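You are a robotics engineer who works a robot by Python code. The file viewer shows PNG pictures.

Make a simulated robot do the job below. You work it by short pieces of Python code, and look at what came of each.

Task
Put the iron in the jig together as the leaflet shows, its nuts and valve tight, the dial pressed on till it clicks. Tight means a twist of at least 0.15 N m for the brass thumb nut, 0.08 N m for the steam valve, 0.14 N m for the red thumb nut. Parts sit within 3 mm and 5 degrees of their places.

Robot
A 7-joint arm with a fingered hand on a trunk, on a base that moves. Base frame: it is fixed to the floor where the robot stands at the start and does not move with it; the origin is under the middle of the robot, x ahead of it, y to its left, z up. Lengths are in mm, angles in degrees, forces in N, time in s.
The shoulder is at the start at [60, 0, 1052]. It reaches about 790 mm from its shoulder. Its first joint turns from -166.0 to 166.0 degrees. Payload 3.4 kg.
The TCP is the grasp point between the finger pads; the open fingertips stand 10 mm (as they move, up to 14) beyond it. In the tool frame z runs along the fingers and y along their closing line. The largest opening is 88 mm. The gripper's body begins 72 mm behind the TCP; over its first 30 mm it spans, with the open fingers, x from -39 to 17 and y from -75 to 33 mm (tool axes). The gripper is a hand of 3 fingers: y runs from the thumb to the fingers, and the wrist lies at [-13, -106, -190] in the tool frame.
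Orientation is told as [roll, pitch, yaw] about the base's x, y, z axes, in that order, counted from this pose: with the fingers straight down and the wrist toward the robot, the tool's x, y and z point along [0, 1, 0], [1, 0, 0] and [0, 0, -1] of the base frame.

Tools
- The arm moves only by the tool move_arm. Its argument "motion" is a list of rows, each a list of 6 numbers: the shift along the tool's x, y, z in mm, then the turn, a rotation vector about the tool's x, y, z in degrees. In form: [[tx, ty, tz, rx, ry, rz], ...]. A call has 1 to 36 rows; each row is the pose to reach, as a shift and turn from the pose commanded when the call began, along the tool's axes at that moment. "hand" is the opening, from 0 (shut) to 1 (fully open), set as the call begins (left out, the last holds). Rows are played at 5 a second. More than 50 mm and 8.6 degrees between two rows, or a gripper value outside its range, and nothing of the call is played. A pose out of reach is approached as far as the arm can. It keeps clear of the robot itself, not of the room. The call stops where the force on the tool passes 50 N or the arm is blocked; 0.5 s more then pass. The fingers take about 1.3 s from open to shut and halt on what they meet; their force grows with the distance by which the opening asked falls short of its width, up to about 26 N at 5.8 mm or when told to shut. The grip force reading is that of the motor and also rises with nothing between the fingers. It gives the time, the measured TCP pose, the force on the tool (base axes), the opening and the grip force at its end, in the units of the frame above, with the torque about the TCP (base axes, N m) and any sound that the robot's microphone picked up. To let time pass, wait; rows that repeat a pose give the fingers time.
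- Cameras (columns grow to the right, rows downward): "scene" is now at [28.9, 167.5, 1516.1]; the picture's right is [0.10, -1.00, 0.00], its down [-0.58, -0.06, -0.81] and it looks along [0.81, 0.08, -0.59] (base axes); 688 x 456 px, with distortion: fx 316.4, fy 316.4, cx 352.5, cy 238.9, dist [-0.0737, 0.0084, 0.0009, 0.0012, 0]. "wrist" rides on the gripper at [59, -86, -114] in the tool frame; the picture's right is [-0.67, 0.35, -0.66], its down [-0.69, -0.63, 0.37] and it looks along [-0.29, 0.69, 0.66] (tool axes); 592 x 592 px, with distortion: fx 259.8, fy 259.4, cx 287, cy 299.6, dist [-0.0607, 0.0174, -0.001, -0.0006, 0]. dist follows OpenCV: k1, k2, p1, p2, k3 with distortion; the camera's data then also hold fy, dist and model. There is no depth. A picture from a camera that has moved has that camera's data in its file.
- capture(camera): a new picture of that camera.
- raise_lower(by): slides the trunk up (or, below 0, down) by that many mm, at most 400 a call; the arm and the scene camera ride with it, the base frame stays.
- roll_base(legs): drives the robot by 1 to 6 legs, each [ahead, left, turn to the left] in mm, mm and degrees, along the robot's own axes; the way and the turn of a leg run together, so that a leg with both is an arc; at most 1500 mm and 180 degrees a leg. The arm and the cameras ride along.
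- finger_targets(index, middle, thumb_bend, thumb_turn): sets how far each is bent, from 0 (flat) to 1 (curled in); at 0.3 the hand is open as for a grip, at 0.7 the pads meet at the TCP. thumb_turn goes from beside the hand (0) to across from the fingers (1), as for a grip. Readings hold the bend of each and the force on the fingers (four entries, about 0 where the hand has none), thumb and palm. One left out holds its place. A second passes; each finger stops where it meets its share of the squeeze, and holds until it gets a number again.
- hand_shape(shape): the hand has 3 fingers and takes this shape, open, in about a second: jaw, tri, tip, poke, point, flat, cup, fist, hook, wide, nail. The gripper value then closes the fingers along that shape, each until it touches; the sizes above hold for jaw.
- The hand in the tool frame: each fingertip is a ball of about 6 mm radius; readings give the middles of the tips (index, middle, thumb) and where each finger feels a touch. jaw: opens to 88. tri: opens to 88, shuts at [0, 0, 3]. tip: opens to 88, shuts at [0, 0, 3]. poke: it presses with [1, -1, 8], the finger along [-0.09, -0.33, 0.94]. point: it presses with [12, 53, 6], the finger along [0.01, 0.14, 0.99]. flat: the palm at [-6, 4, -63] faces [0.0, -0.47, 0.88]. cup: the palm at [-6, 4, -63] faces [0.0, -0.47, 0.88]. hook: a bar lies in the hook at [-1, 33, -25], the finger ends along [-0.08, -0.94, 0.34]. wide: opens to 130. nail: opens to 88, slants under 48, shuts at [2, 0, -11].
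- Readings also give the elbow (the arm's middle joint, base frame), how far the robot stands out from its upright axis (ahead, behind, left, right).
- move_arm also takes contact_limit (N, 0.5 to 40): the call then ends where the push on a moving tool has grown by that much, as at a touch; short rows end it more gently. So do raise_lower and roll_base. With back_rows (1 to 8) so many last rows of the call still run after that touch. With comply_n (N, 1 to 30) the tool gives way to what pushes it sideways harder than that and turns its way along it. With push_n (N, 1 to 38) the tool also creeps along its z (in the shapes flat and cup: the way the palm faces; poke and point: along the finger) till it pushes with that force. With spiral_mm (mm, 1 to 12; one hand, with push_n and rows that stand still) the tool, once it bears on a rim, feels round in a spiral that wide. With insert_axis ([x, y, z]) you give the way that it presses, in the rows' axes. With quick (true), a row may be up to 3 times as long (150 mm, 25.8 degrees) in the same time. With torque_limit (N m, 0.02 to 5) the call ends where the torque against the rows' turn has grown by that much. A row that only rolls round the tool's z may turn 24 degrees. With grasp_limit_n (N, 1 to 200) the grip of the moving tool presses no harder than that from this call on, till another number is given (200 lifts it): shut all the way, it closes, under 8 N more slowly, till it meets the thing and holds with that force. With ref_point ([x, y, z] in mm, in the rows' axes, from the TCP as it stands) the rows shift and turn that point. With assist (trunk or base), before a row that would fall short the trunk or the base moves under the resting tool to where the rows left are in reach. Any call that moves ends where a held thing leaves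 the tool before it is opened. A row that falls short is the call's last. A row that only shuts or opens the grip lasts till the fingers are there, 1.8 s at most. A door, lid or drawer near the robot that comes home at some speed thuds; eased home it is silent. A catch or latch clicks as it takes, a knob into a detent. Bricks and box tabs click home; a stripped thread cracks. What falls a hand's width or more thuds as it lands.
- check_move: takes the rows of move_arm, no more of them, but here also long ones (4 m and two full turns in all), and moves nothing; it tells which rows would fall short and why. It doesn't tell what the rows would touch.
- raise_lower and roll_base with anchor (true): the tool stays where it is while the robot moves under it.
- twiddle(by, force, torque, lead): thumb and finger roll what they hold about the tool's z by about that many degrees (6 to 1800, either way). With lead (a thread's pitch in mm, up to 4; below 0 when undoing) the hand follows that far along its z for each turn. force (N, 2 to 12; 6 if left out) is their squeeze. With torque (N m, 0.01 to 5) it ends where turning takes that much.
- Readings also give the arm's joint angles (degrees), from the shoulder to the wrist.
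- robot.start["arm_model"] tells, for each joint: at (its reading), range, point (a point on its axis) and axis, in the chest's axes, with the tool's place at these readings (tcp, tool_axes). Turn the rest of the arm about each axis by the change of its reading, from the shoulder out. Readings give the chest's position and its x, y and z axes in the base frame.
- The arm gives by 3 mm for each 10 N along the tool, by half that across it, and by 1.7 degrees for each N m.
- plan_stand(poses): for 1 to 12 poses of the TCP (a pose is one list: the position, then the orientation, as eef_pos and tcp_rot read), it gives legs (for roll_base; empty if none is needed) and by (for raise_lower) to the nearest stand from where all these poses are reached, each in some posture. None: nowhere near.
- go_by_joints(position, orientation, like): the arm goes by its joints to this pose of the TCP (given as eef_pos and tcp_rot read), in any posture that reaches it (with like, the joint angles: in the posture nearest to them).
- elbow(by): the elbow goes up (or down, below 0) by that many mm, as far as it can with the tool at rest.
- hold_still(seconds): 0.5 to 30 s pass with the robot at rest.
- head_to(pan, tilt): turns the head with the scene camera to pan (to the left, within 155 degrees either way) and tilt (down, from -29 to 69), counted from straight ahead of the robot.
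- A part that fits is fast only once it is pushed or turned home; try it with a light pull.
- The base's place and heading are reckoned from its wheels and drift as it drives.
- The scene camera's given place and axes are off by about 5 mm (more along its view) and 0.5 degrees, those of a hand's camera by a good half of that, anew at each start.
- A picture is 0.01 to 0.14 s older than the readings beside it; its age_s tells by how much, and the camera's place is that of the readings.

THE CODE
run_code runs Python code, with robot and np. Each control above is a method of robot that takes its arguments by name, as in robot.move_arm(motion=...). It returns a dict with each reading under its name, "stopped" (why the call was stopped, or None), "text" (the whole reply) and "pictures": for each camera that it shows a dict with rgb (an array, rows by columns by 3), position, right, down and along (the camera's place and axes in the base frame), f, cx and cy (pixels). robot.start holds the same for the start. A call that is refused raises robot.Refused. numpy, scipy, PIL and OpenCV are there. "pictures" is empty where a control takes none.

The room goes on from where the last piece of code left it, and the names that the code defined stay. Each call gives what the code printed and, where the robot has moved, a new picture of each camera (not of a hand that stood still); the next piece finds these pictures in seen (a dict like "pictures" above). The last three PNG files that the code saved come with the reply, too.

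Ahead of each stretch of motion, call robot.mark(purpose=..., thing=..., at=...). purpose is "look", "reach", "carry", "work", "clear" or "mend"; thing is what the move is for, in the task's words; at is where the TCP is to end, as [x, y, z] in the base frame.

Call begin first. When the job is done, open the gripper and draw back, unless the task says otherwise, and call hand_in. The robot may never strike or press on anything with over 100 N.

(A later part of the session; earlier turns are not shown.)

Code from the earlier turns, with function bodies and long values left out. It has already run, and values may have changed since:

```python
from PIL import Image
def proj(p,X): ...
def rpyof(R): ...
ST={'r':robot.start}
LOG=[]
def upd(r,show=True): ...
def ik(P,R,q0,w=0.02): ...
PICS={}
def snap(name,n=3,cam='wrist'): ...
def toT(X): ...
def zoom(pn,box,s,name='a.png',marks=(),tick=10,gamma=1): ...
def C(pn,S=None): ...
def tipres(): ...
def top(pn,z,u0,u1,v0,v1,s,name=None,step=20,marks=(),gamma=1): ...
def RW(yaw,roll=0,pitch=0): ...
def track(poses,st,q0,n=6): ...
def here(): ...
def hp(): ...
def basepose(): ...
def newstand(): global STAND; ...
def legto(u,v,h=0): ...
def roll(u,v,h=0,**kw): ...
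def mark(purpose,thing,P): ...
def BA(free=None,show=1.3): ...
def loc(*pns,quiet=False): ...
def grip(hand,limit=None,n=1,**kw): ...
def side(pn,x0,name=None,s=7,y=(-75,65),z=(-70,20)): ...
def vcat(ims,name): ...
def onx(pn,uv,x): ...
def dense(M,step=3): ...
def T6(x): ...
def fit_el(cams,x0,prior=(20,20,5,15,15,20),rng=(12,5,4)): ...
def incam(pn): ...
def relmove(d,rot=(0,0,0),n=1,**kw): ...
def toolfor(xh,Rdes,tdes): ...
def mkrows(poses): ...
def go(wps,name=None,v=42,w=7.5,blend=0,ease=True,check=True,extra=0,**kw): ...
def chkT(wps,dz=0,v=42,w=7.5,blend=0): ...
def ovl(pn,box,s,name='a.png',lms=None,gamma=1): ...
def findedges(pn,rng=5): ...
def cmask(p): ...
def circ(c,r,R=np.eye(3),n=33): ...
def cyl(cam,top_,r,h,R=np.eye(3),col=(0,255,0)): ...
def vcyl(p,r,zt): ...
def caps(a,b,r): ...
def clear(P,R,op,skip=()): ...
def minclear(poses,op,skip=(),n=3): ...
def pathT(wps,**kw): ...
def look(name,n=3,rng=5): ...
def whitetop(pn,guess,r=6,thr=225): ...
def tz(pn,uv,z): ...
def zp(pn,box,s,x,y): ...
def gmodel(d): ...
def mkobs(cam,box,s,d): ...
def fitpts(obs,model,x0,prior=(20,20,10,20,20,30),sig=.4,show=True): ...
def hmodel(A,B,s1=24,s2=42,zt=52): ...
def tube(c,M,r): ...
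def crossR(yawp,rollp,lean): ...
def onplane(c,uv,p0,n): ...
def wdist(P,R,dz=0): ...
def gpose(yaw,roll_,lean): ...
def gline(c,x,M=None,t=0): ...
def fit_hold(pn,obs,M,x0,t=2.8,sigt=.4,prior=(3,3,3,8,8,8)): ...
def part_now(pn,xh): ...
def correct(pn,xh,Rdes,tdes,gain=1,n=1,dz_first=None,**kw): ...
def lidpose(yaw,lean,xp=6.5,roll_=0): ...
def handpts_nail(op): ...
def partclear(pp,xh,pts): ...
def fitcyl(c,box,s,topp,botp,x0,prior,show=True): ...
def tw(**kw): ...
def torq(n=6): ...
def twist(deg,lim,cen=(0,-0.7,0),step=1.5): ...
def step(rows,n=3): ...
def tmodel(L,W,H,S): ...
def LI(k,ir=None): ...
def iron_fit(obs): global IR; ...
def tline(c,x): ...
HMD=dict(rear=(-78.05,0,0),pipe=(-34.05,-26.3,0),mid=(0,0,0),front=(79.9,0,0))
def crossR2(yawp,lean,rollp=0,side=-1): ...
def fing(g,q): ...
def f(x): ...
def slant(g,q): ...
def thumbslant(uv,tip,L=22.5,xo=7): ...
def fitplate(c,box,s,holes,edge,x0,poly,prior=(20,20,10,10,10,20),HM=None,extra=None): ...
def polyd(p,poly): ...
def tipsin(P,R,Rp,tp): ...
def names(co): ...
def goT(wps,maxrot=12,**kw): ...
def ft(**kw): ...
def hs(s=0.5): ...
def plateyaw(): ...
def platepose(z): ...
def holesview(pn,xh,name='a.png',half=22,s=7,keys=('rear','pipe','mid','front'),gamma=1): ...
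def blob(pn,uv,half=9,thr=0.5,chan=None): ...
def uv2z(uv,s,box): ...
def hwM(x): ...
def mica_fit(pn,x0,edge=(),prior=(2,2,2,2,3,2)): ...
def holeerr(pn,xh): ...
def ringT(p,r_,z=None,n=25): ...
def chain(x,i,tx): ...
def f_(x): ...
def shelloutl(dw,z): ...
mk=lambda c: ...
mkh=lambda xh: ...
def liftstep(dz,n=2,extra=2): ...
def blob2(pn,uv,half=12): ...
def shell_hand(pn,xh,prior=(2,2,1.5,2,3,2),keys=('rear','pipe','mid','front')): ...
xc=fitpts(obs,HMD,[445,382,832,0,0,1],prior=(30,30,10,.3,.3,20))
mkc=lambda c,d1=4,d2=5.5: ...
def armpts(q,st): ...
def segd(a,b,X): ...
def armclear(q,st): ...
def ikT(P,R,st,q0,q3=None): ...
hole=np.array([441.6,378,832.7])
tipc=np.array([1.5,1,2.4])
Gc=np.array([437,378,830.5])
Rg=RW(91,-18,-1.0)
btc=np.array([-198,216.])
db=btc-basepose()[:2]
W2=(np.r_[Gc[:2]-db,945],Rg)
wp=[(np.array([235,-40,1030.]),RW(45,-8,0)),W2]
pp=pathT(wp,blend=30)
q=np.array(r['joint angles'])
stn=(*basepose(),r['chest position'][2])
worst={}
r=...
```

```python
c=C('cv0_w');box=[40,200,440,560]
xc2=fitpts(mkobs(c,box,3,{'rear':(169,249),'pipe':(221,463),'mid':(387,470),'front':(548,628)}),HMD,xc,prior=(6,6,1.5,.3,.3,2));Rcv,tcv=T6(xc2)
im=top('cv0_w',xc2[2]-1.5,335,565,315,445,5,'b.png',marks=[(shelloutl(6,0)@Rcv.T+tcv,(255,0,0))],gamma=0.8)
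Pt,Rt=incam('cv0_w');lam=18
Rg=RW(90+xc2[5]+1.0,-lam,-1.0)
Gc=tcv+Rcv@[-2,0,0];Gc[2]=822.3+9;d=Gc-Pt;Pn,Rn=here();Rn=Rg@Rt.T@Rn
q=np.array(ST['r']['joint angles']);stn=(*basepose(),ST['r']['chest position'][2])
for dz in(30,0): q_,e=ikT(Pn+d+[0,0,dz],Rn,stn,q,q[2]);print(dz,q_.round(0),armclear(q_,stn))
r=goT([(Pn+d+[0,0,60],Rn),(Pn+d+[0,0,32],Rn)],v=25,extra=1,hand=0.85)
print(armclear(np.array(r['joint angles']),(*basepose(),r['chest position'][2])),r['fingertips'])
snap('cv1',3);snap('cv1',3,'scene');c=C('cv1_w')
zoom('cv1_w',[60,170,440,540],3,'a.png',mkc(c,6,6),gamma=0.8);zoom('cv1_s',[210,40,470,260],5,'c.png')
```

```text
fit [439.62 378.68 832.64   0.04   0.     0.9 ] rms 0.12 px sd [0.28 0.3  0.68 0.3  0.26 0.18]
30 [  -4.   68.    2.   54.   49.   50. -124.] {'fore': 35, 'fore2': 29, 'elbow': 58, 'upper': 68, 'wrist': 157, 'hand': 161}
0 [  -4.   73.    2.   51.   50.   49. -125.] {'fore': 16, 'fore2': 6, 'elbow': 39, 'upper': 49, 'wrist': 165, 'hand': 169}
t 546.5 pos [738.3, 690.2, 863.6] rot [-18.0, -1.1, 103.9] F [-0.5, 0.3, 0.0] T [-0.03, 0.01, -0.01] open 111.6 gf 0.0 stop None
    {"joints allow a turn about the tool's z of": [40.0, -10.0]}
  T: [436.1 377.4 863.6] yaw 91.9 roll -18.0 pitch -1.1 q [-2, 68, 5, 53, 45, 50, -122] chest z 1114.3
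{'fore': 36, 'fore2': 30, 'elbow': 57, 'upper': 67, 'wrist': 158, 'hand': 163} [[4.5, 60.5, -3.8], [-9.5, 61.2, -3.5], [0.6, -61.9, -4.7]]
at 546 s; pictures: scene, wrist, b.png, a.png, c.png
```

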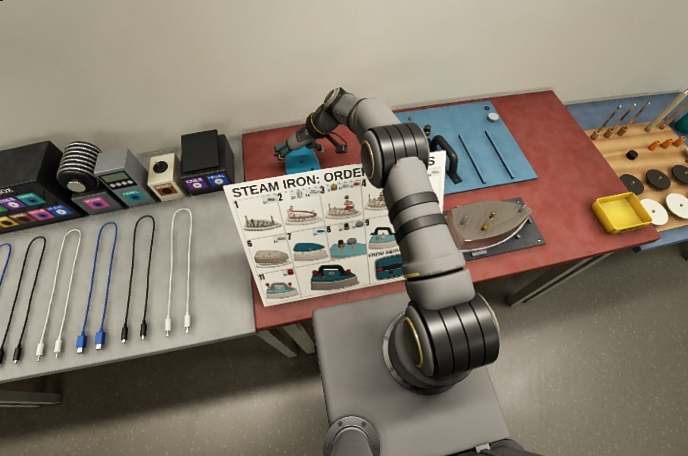

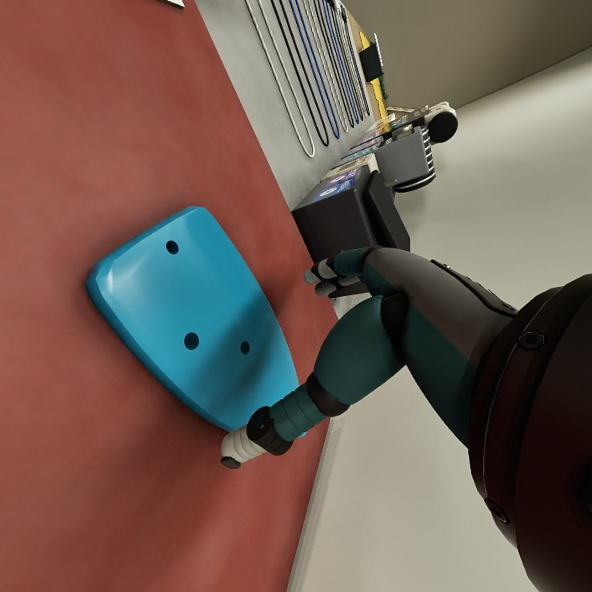

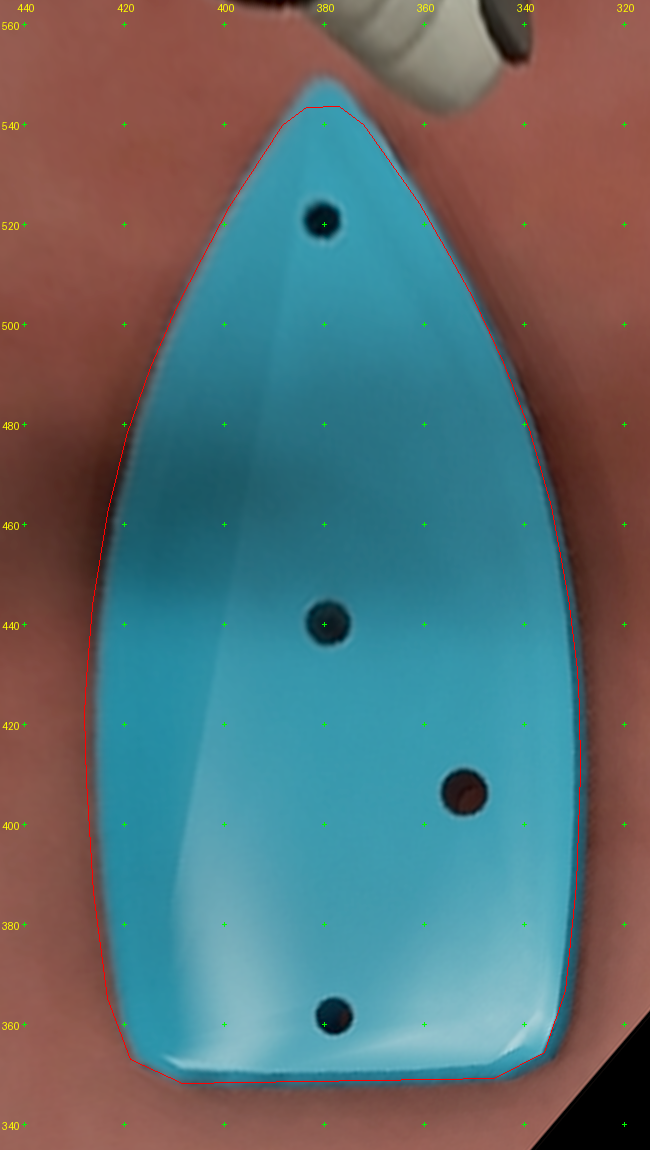

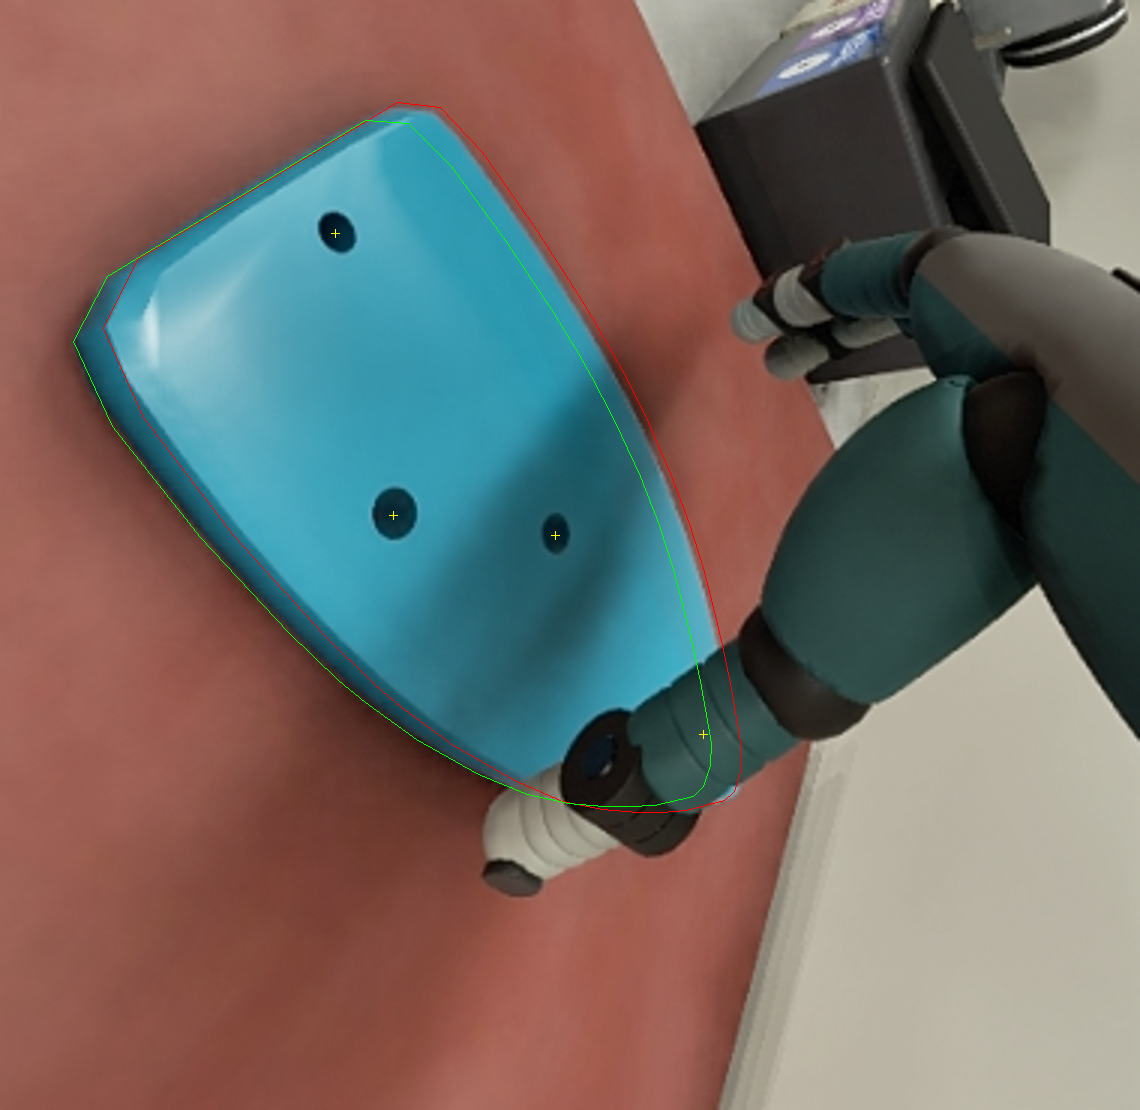

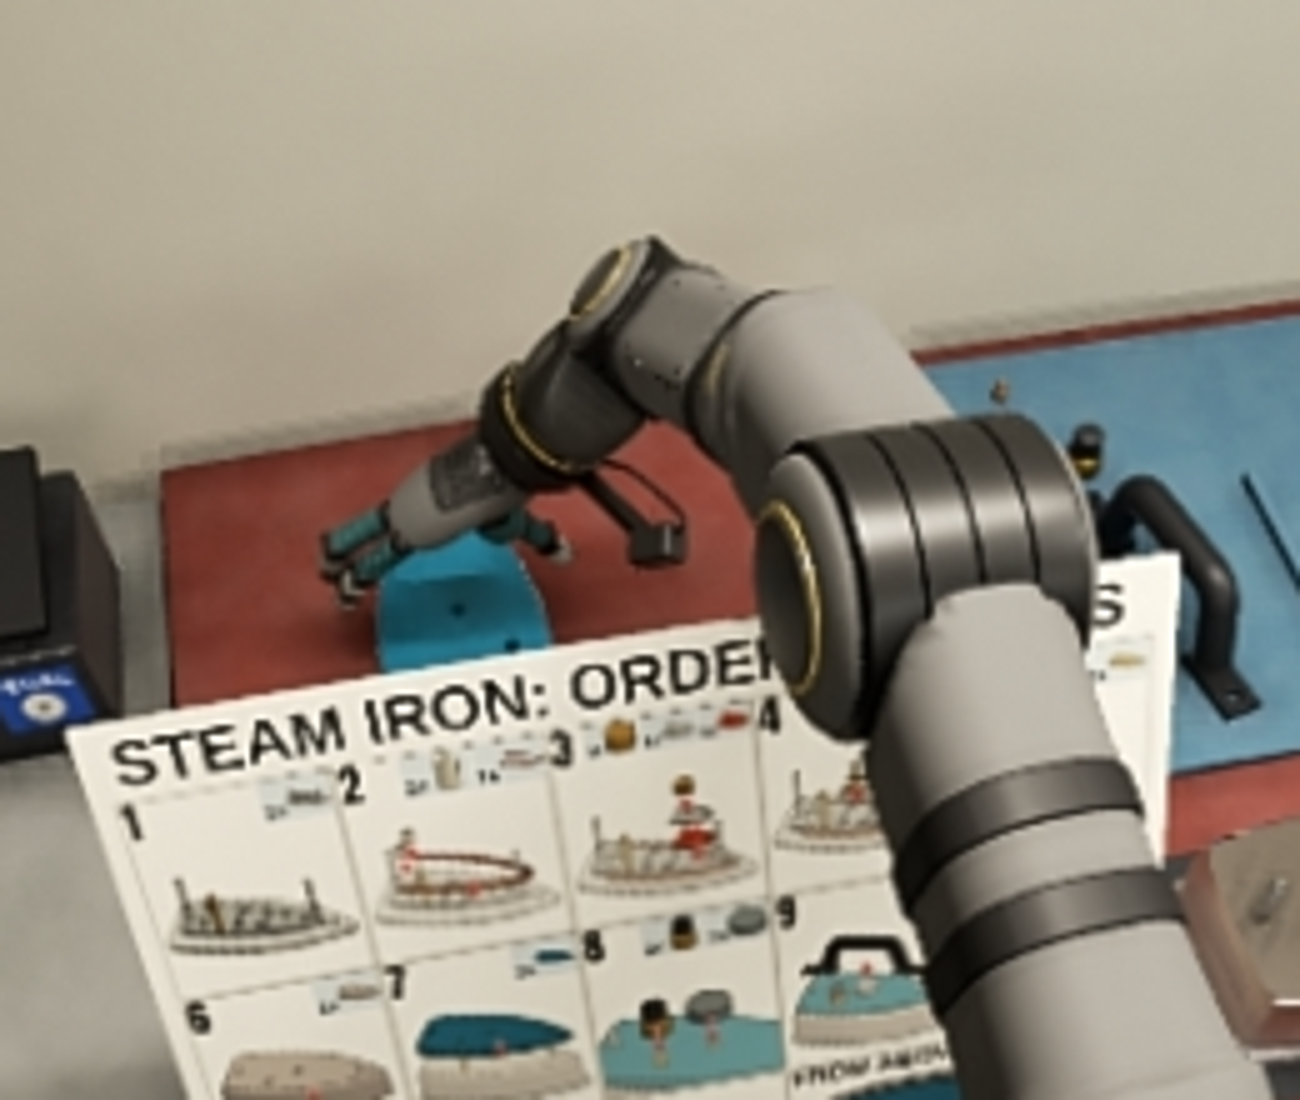

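```python
qn=ST['r']['joint angles'];stn=(*basepose(),ST['r']['chest position'][2]);P_,R_,pts=armpts(qn,stn);print(P_,here()[0],pts.round(0),toT(np.array(ST['r']['elbow'])) if 'toT' in globals() else '')
c=C('cv1_s');mk_=[(proj(c,pts[1:]),(255,0,0))]
def ring3(cc,ax,r_):
    ax=ax/np.linalg.norm(ax);e1=np.cross(ax,[0,0,1.]);e1/=np.linalg.norm(e1);e2=np.cross(ax,e1);a=np.linspace(0,2*np.pi,30);return cc+r_*(np.outer(np.cos(a),e1)+np.outer(np.sin(a),e2))
for t in(0,0.2): mk_.append((proj(c,ring3(pts[4]+(pts[5]-pts[4])*t,pts[5]-pts[4],38)),(255,255,0),'l'))
for t in(0.25,0.5): mk_.append((proj(c,ring3(pts[4]+(pts[3]-pts[4])*t,pts[3]-pts[4],45)),(0,255,255),'l'))
mk_.append((proj(c,np.linspace([186,100,1084],[189.5,520,1084],30)),(255,0,0),'l'))
zoom('cv1_s',[310,70,450,210],9,'a.png',mk_,gamma=0.7)
```

```text
[439.6  377.91 865.36] [436.13 377.4  863.6 ] [[-141.  225.  961.]
 [-140.  225. 1115.]
 [ -68.  227. 1143.]
 [ 114.  237. 1178.]
 [ 216.  246. 1156.]
 [ 396.  267. 1048.]
 [ 412.  311.  995.]] [ 111.95  242.91 1176.2 ]
at 546 s; pictures: a.png
```

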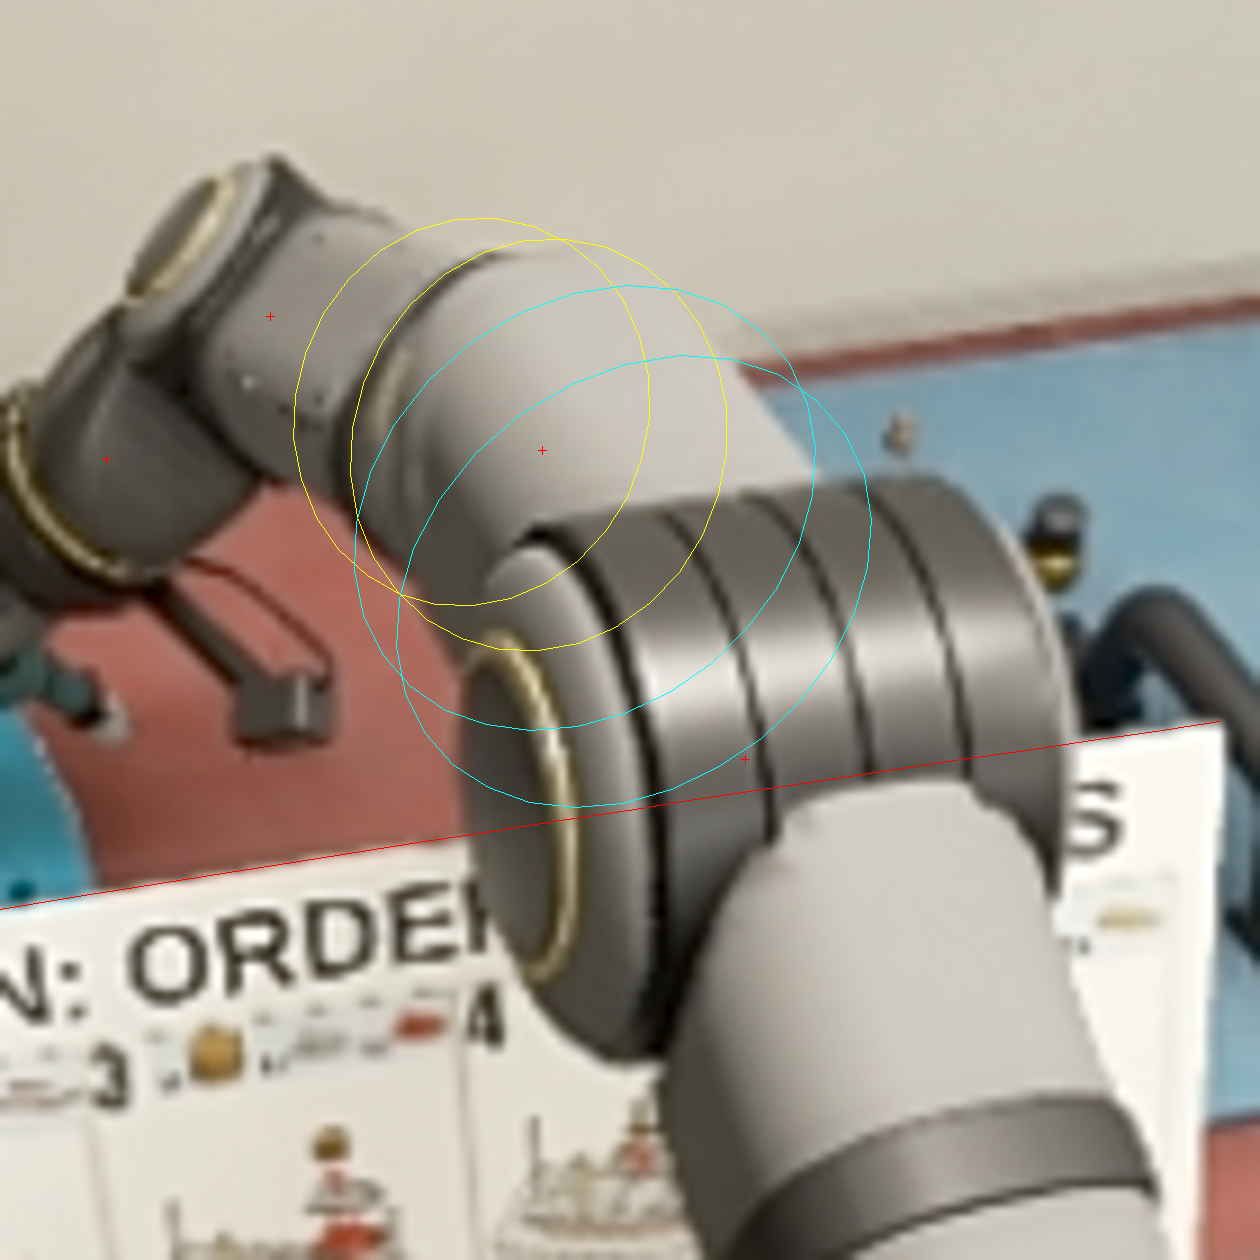

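```python
import inspect
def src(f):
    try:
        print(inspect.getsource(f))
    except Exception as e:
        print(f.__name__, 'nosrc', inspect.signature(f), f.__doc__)
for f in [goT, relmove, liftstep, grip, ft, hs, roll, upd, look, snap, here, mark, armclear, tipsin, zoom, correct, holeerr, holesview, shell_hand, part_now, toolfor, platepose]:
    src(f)
print(here())
print(xc2, Rcv, tcv)
```

```text
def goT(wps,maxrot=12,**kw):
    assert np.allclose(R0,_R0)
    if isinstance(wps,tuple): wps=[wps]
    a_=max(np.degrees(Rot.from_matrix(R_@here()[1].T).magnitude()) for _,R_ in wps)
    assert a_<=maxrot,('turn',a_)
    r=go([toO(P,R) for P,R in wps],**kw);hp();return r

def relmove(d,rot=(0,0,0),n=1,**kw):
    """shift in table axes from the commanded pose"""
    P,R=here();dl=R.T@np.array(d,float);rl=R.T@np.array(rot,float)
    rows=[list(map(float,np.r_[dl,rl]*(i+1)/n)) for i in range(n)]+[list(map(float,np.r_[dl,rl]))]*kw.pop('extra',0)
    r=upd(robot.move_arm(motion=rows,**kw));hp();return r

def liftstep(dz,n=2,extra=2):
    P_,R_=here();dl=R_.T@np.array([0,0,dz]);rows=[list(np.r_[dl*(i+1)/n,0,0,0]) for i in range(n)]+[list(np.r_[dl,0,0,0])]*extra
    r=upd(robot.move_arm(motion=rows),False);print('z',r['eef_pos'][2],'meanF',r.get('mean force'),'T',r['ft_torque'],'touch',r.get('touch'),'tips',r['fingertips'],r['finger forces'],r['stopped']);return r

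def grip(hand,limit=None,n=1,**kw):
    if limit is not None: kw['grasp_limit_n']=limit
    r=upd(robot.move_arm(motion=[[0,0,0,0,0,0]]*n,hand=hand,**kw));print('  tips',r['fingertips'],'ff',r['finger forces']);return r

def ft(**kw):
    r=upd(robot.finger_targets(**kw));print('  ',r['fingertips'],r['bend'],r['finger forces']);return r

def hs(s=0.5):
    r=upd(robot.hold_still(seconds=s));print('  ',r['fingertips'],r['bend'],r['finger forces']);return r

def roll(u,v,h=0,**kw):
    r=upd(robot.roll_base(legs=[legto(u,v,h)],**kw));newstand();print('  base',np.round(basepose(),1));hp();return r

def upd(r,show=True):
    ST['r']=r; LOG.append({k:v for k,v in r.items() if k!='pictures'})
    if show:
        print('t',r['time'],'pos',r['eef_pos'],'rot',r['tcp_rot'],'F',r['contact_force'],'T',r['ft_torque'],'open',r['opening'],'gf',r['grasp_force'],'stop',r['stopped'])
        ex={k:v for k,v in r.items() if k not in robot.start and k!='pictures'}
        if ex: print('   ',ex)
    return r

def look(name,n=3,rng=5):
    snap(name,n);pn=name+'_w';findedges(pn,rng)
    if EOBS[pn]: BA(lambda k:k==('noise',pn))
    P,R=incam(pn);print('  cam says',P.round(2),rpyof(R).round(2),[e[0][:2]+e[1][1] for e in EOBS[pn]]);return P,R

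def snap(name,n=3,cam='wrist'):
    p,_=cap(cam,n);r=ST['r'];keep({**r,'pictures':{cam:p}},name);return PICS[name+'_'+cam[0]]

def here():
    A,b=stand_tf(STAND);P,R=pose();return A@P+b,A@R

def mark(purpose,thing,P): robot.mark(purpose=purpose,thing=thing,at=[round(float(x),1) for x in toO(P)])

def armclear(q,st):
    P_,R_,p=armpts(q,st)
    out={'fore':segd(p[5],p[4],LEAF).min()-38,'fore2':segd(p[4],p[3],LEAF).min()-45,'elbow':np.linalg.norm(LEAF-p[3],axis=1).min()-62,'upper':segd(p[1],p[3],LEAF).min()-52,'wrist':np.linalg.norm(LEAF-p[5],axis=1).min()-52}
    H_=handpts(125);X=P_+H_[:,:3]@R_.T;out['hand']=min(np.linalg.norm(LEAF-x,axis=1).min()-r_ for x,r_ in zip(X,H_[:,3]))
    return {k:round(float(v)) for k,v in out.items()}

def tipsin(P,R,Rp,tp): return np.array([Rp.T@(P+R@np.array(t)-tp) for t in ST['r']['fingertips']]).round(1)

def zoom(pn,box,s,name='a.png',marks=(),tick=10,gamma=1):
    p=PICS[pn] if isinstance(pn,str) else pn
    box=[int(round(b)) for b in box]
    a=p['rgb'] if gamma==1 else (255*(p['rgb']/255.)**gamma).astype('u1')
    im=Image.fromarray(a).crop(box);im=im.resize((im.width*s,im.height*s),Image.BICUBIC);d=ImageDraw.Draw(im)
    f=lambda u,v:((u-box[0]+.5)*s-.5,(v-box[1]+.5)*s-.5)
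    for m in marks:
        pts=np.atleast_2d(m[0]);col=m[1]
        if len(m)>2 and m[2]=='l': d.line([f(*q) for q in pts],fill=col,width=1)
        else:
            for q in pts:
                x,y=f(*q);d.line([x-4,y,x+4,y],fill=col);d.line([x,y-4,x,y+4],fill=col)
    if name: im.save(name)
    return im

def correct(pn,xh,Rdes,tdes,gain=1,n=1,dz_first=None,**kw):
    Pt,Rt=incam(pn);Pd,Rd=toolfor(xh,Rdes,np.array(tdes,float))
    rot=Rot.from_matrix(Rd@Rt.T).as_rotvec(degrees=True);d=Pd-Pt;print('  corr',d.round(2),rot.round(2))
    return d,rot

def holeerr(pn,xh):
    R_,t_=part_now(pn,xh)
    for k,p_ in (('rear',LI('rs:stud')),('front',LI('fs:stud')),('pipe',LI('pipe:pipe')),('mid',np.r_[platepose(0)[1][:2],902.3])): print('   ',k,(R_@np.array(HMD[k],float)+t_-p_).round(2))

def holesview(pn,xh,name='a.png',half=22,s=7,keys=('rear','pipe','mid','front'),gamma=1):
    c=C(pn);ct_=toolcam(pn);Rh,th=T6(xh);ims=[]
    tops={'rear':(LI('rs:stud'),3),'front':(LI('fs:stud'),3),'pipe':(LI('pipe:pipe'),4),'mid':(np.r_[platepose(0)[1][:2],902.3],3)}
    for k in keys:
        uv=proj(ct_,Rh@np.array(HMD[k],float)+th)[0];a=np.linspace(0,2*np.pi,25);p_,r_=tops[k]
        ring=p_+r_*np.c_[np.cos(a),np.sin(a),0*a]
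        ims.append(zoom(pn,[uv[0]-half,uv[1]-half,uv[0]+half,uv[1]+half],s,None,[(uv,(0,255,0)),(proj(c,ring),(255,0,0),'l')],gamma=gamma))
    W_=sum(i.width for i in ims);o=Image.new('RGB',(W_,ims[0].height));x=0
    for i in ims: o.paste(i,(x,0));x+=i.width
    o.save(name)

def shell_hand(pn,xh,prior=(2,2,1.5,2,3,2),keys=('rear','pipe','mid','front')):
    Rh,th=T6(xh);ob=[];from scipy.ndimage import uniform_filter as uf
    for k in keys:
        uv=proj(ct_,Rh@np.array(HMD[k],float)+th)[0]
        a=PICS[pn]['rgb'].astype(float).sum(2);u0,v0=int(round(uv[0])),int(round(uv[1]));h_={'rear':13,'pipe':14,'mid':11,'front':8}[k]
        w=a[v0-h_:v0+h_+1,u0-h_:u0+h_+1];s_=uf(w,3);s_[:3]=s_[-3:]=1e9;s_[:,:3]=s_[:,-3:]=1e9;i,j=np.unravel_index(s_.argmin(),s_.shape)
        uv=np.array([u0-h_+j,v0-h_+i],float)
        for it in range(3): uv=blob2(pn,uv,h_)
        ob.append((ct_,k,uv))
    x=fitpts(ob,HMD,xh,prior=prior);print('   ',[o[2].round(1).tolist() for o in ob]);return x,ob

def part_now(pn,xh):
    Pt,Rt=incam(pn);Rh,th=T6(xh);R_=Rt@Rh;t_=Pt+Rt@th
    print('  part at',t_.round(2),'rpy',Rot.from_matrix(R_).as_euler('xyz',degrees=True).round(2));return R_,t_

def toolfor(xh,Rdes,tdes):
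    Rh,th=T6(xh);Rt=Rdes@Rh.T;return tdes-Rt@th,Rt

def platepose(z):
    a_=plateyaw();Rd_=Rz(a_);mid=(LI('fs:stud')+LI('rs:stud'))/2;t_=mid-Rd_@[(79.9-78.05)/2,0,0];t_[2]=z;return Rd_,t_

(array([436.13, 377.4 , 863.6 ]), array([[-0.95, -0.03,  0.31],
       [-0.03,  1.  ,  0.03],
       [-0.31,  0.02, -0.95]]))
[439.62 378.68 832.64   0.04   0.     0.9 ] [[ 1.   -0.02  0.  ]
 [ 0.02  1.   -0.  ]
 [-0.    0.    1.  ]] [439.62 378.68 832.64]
at 546 s; pictures: none, as the robot has not moved
```

```python
snap('cw2',3);snap('cw2',2,'scene')
Image.fromarray(PICS['cw2_w']['rgb']).resize((1184,1184),Image.BICUBIC).save('a.png')
Image.fromarray(PICS['cw2_s']['rgb']).resize((1376,912),Image.BICUBIC).save('b.png')
r=ST['r'];print({k:v for k,v in r.items() if k not in('pictures','text')})
P,R=here();print(tipsin(P,R,Rcv,tcv))
for h in LOG[-60:]:
    pass
```

```text
{'stopped': None, 'time': 546.5, 'eef_pos': [738.3, 690.2, 863.6], 'tcp_rot': [-18.0, -1.1, 103.9], 'contact_force': [-0.5, 0.3, 0.0], 'ft_torque': [-0.03, 0.01, -0.01], 'opening': 111.6, 'grasp_force': 0.0, 'shape': 'wide', 'bend': [0.22, 0.22, 0.0, 1.0], 'finger forces': [0.0, 0.1, 0.1, 0.0, 0.0, 0.0], 'fingertips': [[4.5, 60.5, -3.8], [-9.5, 61.2, -3.5], [0.6, -61.9, -4.7]], 'joint angles': [-2.5, 68.4, 5.1, 52.8, 45.2, 50.0, -121.8], 'elbow': [450.7, 481.9, 1176.2], "joints allow a turn about the tool's z of": [40.0, -10.0], 'trunk travel left (down, up)': [-587.0, 3.0], 'robot x, y, heading': [146.4, 409.5, 11.5], 'stands out': [658.0, 277.0, 269.0, 276.0], 'chest position': [145.5, 406.3, 1114.3], 'chest axes': [[0.9791, 0.2032, -0.0002], [-0.2032, 0.9791, -0.0006], [0.0001, 0.0007, 1.0]], 'head pan, tilt': [-11.9, 62.1]}
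[[-10.   59.1  34.3]
 [  3.4  60.   38.4]
 [ -4.4 -63.2  34.1]]
at 546 s; pictures: a.png, b.png
```

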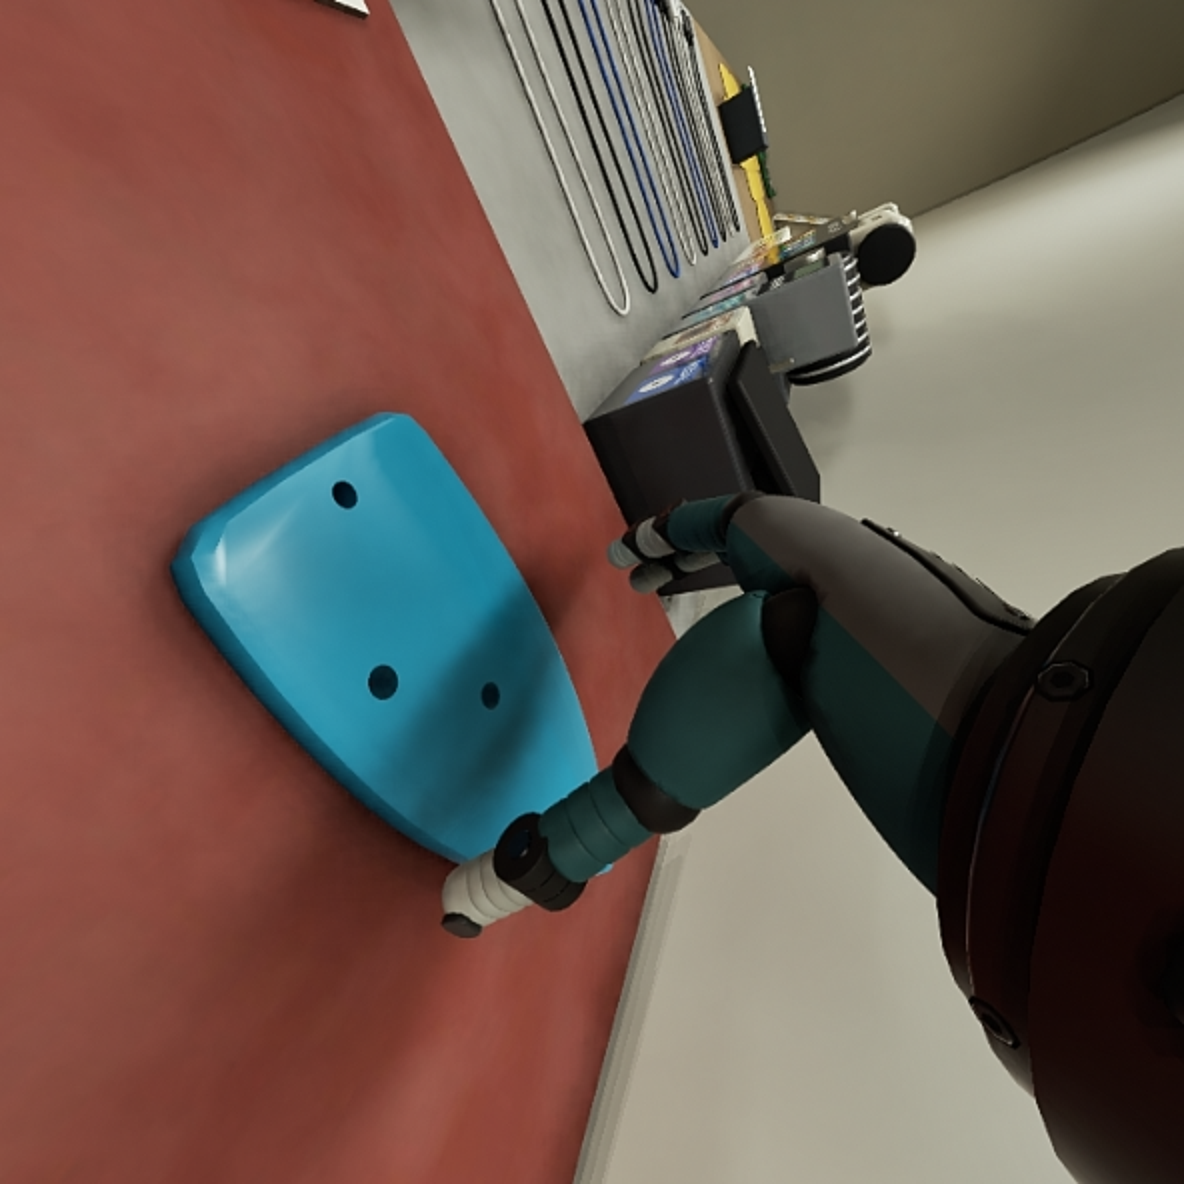

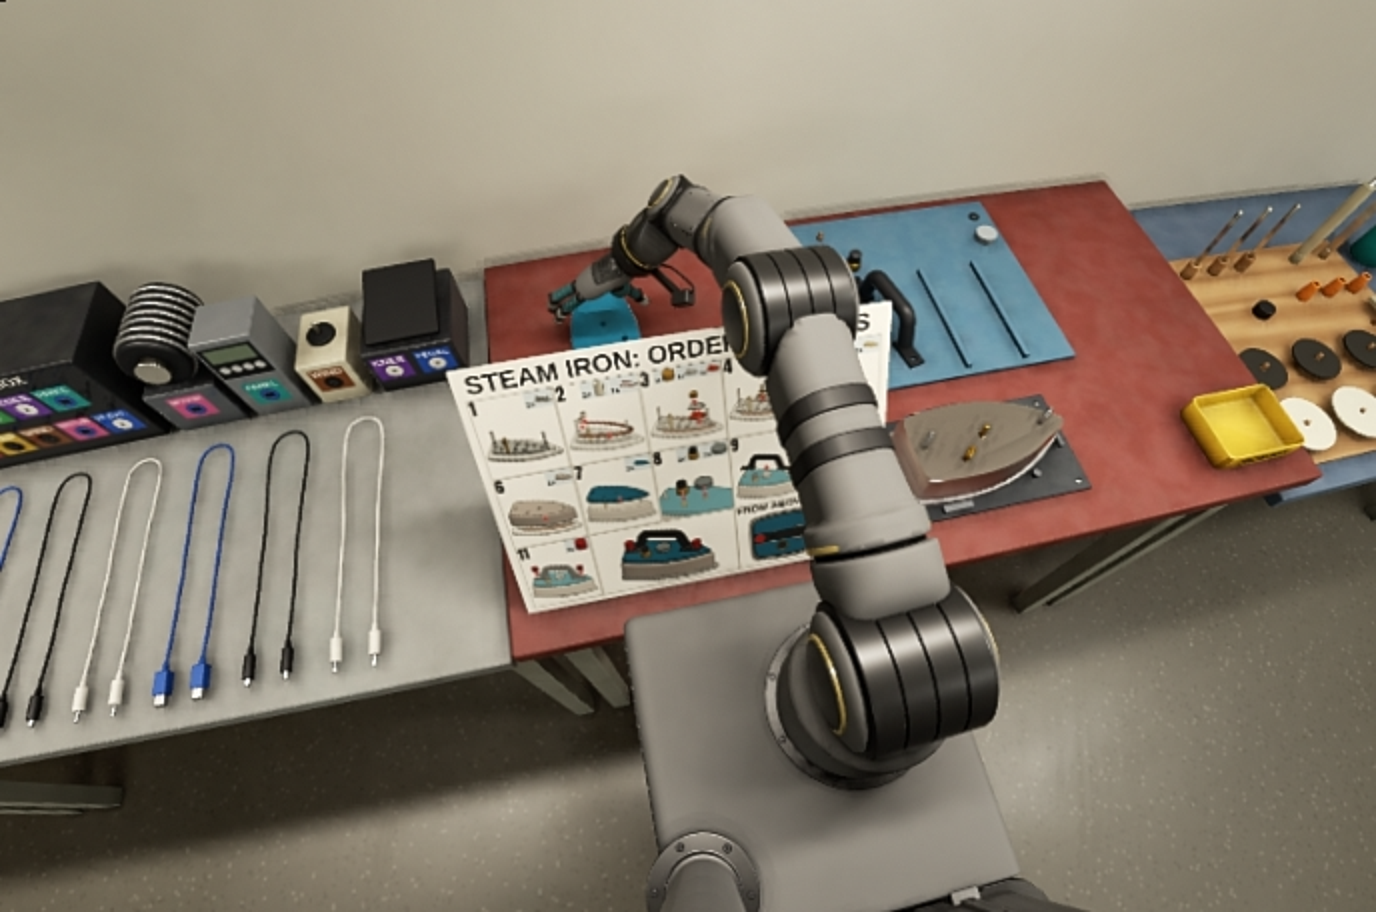

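```python
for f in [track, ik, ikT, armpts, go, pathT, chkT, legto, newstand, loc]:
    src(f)
zoom('cw2_w',[70,190,330,460],4,'a.png',gamma=0.7)
```

```text
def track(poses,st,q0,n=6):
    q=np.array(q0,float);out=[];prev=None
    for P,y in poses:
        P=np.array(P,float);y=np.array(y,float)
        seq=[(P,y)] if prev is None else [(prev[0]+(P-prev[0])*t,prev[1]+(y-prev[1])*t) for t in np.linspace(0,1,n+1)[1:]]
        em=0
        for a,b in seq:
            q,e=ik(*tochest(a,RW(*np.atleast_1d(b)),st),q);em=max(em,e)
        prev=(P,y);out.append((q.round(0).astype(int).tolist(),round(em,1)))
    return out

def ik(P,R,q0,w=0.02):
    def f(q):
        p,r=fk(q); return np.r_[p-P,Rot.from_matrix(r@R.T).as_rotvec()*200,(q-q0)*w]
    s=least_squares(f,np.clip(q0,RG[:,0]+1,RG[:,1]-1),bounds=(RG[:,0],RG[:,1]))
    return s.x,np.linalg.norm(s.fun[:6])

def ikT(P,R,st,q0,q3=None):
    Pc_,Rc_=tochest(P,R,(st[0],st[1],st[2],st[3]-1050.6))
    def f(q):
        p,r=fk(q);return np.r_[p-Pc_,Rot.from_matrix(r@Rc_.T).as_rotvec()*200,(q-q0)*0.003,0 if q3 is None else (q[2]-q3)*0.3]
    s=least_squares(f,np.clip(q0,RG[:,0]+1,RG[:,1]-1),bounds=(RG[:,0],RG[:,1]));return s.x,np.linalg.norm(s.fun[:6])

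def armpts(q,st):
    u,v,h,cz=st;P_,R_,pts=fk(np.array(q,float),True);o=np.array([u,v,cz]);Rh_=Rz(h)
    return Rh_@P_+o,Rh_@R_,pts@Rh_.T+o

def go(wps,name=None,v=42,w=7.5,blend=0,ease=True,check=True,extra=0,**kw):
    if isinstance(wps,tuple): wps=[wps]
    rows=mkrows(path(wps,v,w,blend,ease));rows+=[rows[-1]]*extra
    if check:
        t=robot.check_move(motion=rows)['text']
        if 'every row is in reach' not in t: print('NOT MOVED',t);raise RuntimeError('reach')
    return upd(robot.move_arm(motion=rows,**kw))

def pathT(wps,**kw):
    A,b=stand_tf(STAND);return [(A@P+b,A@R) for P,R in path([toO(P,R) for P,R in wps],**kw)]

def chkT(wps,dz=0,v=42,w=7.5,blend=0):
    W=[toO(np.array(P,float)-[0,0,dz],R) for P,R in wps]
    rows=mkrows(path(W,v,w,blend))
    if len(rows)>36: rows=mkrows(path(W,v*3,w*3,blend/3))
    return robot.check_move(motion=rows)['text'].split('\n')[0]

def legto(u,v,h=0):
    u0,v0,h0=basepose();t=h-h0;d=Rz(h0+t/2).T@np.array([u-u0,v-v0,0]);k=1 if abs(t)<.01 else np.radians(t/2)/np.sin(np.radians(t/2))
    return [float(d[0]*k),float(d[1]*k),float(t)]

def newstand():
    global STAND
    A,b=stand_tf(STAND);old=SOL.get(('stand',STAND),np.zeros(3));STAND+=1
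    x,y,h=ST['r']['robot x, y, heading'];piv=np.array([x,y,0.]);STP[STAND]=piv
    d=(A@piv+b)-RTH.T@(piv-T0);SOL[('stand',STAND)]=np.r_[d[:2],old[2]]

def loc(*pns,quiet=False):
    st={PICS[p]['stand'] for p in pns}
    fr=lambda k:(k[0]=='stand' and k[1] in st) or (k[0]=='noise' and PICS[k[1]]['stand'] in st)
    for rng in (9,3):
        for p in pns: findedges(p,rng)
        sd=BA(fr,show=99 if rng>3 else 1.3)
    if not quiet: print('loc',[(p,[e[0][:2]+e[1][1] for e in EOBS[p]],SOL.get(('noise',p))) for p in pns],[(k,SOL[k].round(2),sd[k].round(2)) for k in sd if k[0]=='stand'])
at 546 s; pictures: a.png
```

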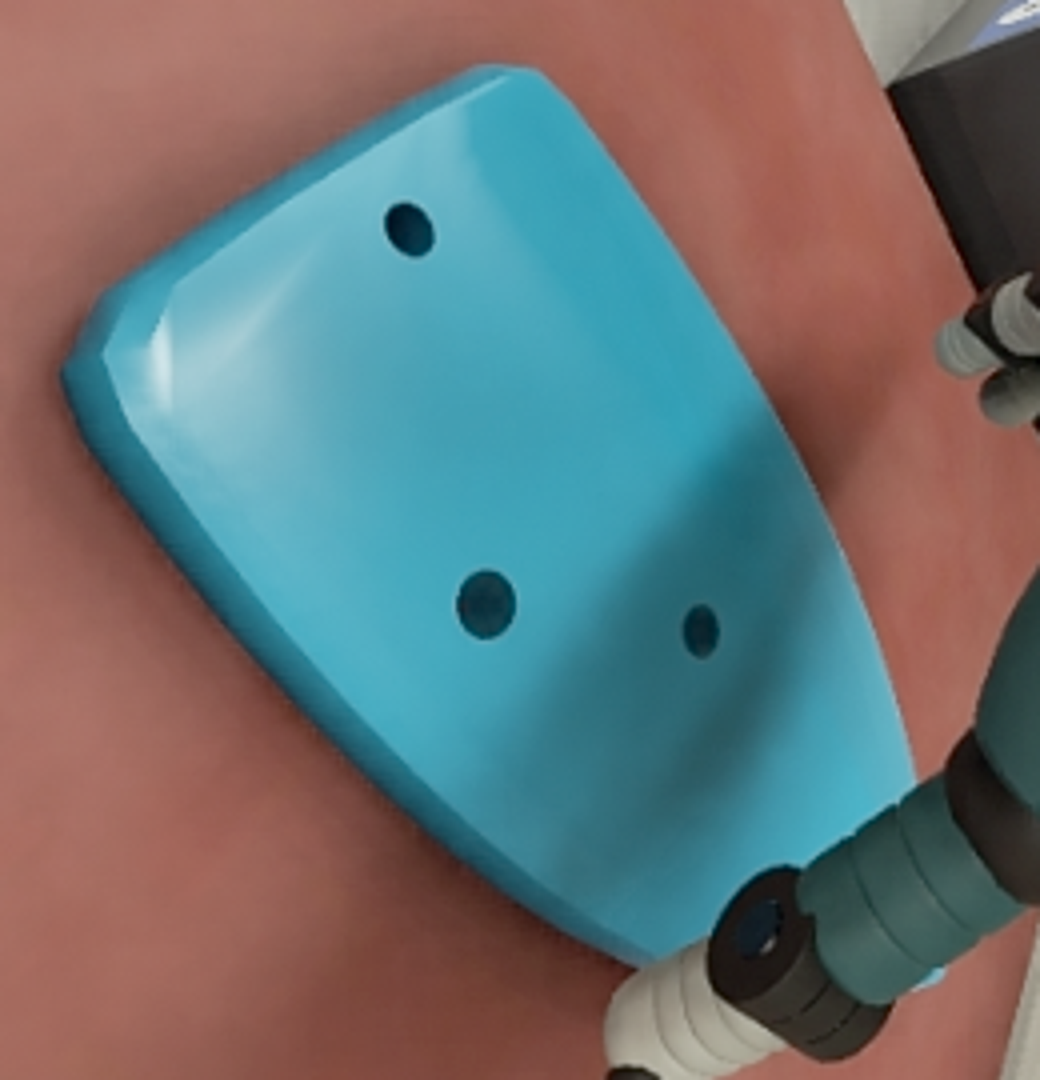

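```python
bp=basepose();st_=(bp[0],bp[1],bp[2],ST['r']['chest position'][2]);q_=np.array(ST['r']['joint angles'])
P,R=here();print(st_,armclear(q_,st_))
for lean in (-18,-20):
  for z in (845,836,828):
    Pz=np.array([437.5,379.0,z]);Rg=RW(91.9,lean,-1.1)
    q2,e=ikT(Pz,Rg,st_,q_);print(lean,z,q2.round(0),round(e,2),armclear(q2,st_))
print(chkT([(np.array([437.5,379.0,826]),RW(91.9,-18,-1.1))]))
# tips at other openings seen before in shape wide
seen_={}
for h in LOG:
    if h.get('shape')=='wide' and h.get('grasp_force',9)<0.5: seen_[round(h['opening'])]=h['fingertips']
for k in sorted(seen_): print(k,seen_[k])
```

```text
(np.float64(-201.1474814559759), np.float64(225.69457483459905), np.float64(-0.48215032096450194), 1114.3) {'fore': 36, 'fore2': 30, 'elbow': 57, 'upper': 67, 'wrist': 158, 'hand': 163}
-18 845 [  -2.   71.    6.   52.   46.   49. -123.] 0.0 {'fore': 25, 'fore2': 16, 'elbow': 47, 'upper': 57, 'wrist': 161, 'hand': 166}
-18 836 [  -2.   72.    6.   51.   46.   48. -124.] 0.0 {'fore': 19, 'fore2': 9, 'elbow': 41, 'upper': 51, 'wrist': 164, 'hand': 168}
-18 828 [  -2.   74.    6.   50.   46.   48. -124.] 0.0 {'fore': 14, 'fore2': 3, 'elbow': 36, 'upper': 46, 'wrist': 167, 'hand': 171}
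-20 845 [  -2.   69.    7.   55.   47.   46. -127.] 0.0 {'fore': 26, 'fore2': 20, 'elbow': 53, 'upper': 63, 'wrist': 156, 'hand': 160}
-20 836 [  -2.   71.    7.   55.   47.   45. -127.] 0.0 {'fore': 21, 'fore2': 13, 'elbow': 47, 'upper': 57, 'wrist': 159, 'hand': 163}
-20 828 [  -2.   72.    7.   54.   47.   45. -128.] 0.0 {'fore': 16, 'fore2': 7, 'elbow': 42, 'upper': 52, 'wrist': 161, 'hand': 165}
every row is in reach
80 [[5.1, 46.0, 3.9], [-8.7, 45.2, 3.4], [0.5, -45.8, 2.8]]
103 [[4.7, 57.0, -1.3], [-9.2, 57.7, -0.9], [-0.5, -57.7, -3.0]]
110 [[5.2, 60.5, -5.3], [-9.2, 61.5, -3.9], [-0.9, -62.5, -5.0]]
112 [[4.5, 60.5, -3.8], [-9.5, 61.2, -3.5], [0.6, -61.9, -4.7]]
121 [[4.5, 65.6, -8.8], [-8.5, 66.1, -7.7], [-0.7, -66.7, -9.2]]
122 [[5.0, 64.5, -9.1], [-9.5, 66.5, -7.7], [0.5, -67.9, -9.0]]
123 [[5.6, 67.0, -8.9], [-9.5, 67.7, -7.6], [0.4, -67.7, -10.7]]
124 [[5.6, 67.0, -8.9], [-9.5, 67.7, -7.6], [0.4, -67.7, -10.7]]
127 [[5.2, 69.2, -10.8], [-8.8, 68.9, -9.4], [0.5, -69.7, -10.6]]
128 [[5.0, 72.3, -11.7], [-9.9, 70.0, -10.3], [0.3, -70.3, -12.2]]
130 [[4.5, 70.6, -12.2], [-9.2, 71.3, -10.9], [-0.2, -71.2, -12.9]]
at 546 s; pictures: scene, wrist
```

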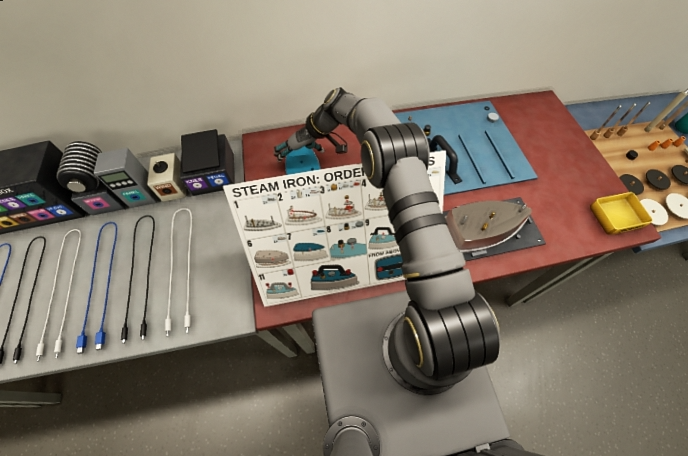

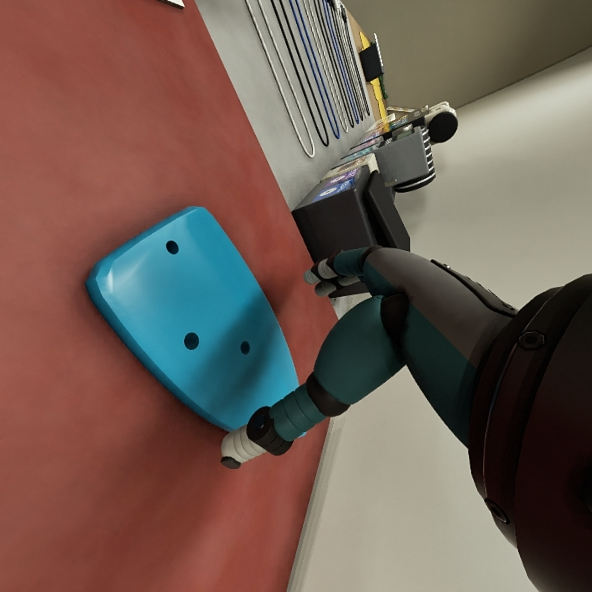

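```python
Rg=RW(91.9,-19,-1.1)
mark('reach','blue cover',np.array([437.5,379.0,827]))
r=goT([(np.array([437.5,379.0,839.]),Rg)],v=12,w=2,hand=0.82,contact_limit=2.5)
snap('cw3',3);snap('cw3',2,'scene')
P,R=here();print(tipsin(P,R,Rcv,tcv),r['joint angles'],r['fingertips'])
print(armclear(np.array(r['joint angles']),st_))
Pi,Ri=incam('cw3_w');print(Pi,rpyof(Ri))
ol=shelloutl(0,0);print(ol[(abs(ol[:,0])<45)&(ol[:,1]>0)][::3].round(1))
Image.fromarray(PICS['cw3_w']['rgb']).resize((1184,1184),Image.BICUBIC).save('a.png')
zoom('cw3_s',[220,70,480,300],4,'b.png')
```

```text
t 548.2 pos [739.6, 691.5, 838.5] rot [-18.9, -0.9, 104.0] F [0.7, 0.0, -0.4] T [-0.01, -0.01, -0.02] open 107.1 gf 0.1 stop None
    {"joints allow a turn about the tool's z of": [40.0, -10.0]}
  T: [437.7 378.4 838.5] yaw 92.0 roll -18.9 pitch -0.9 q [-2, 72, 6, 52, 46, 47, -124] chest z 1114.3
[[ -9.   58.4   7.3]
 [  5.   59.6  12.5]
 [ -1.9 -59.3   8.1]] [-2.4, 71.7, 6.1, 51.7, 45.5, 47.4, -124.1] [[5.4, 58.8, -2.4], [-9.5, 59.8, -2.8], [0.0, -59.0, -3.3]]
{'fore': 22, 'fore2': 13, 'elbow': 44, 'upper': 54, 'wrist': 162, 'hand': 166}
[437.73 379.67 839.42] [-18.94  -0.88  91.9 ]
[[-30.   43.4   0. ]
 [  4.   41.7   0. ]]
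at 548 s; pictures: scene, wrist, a.png, b.png
```

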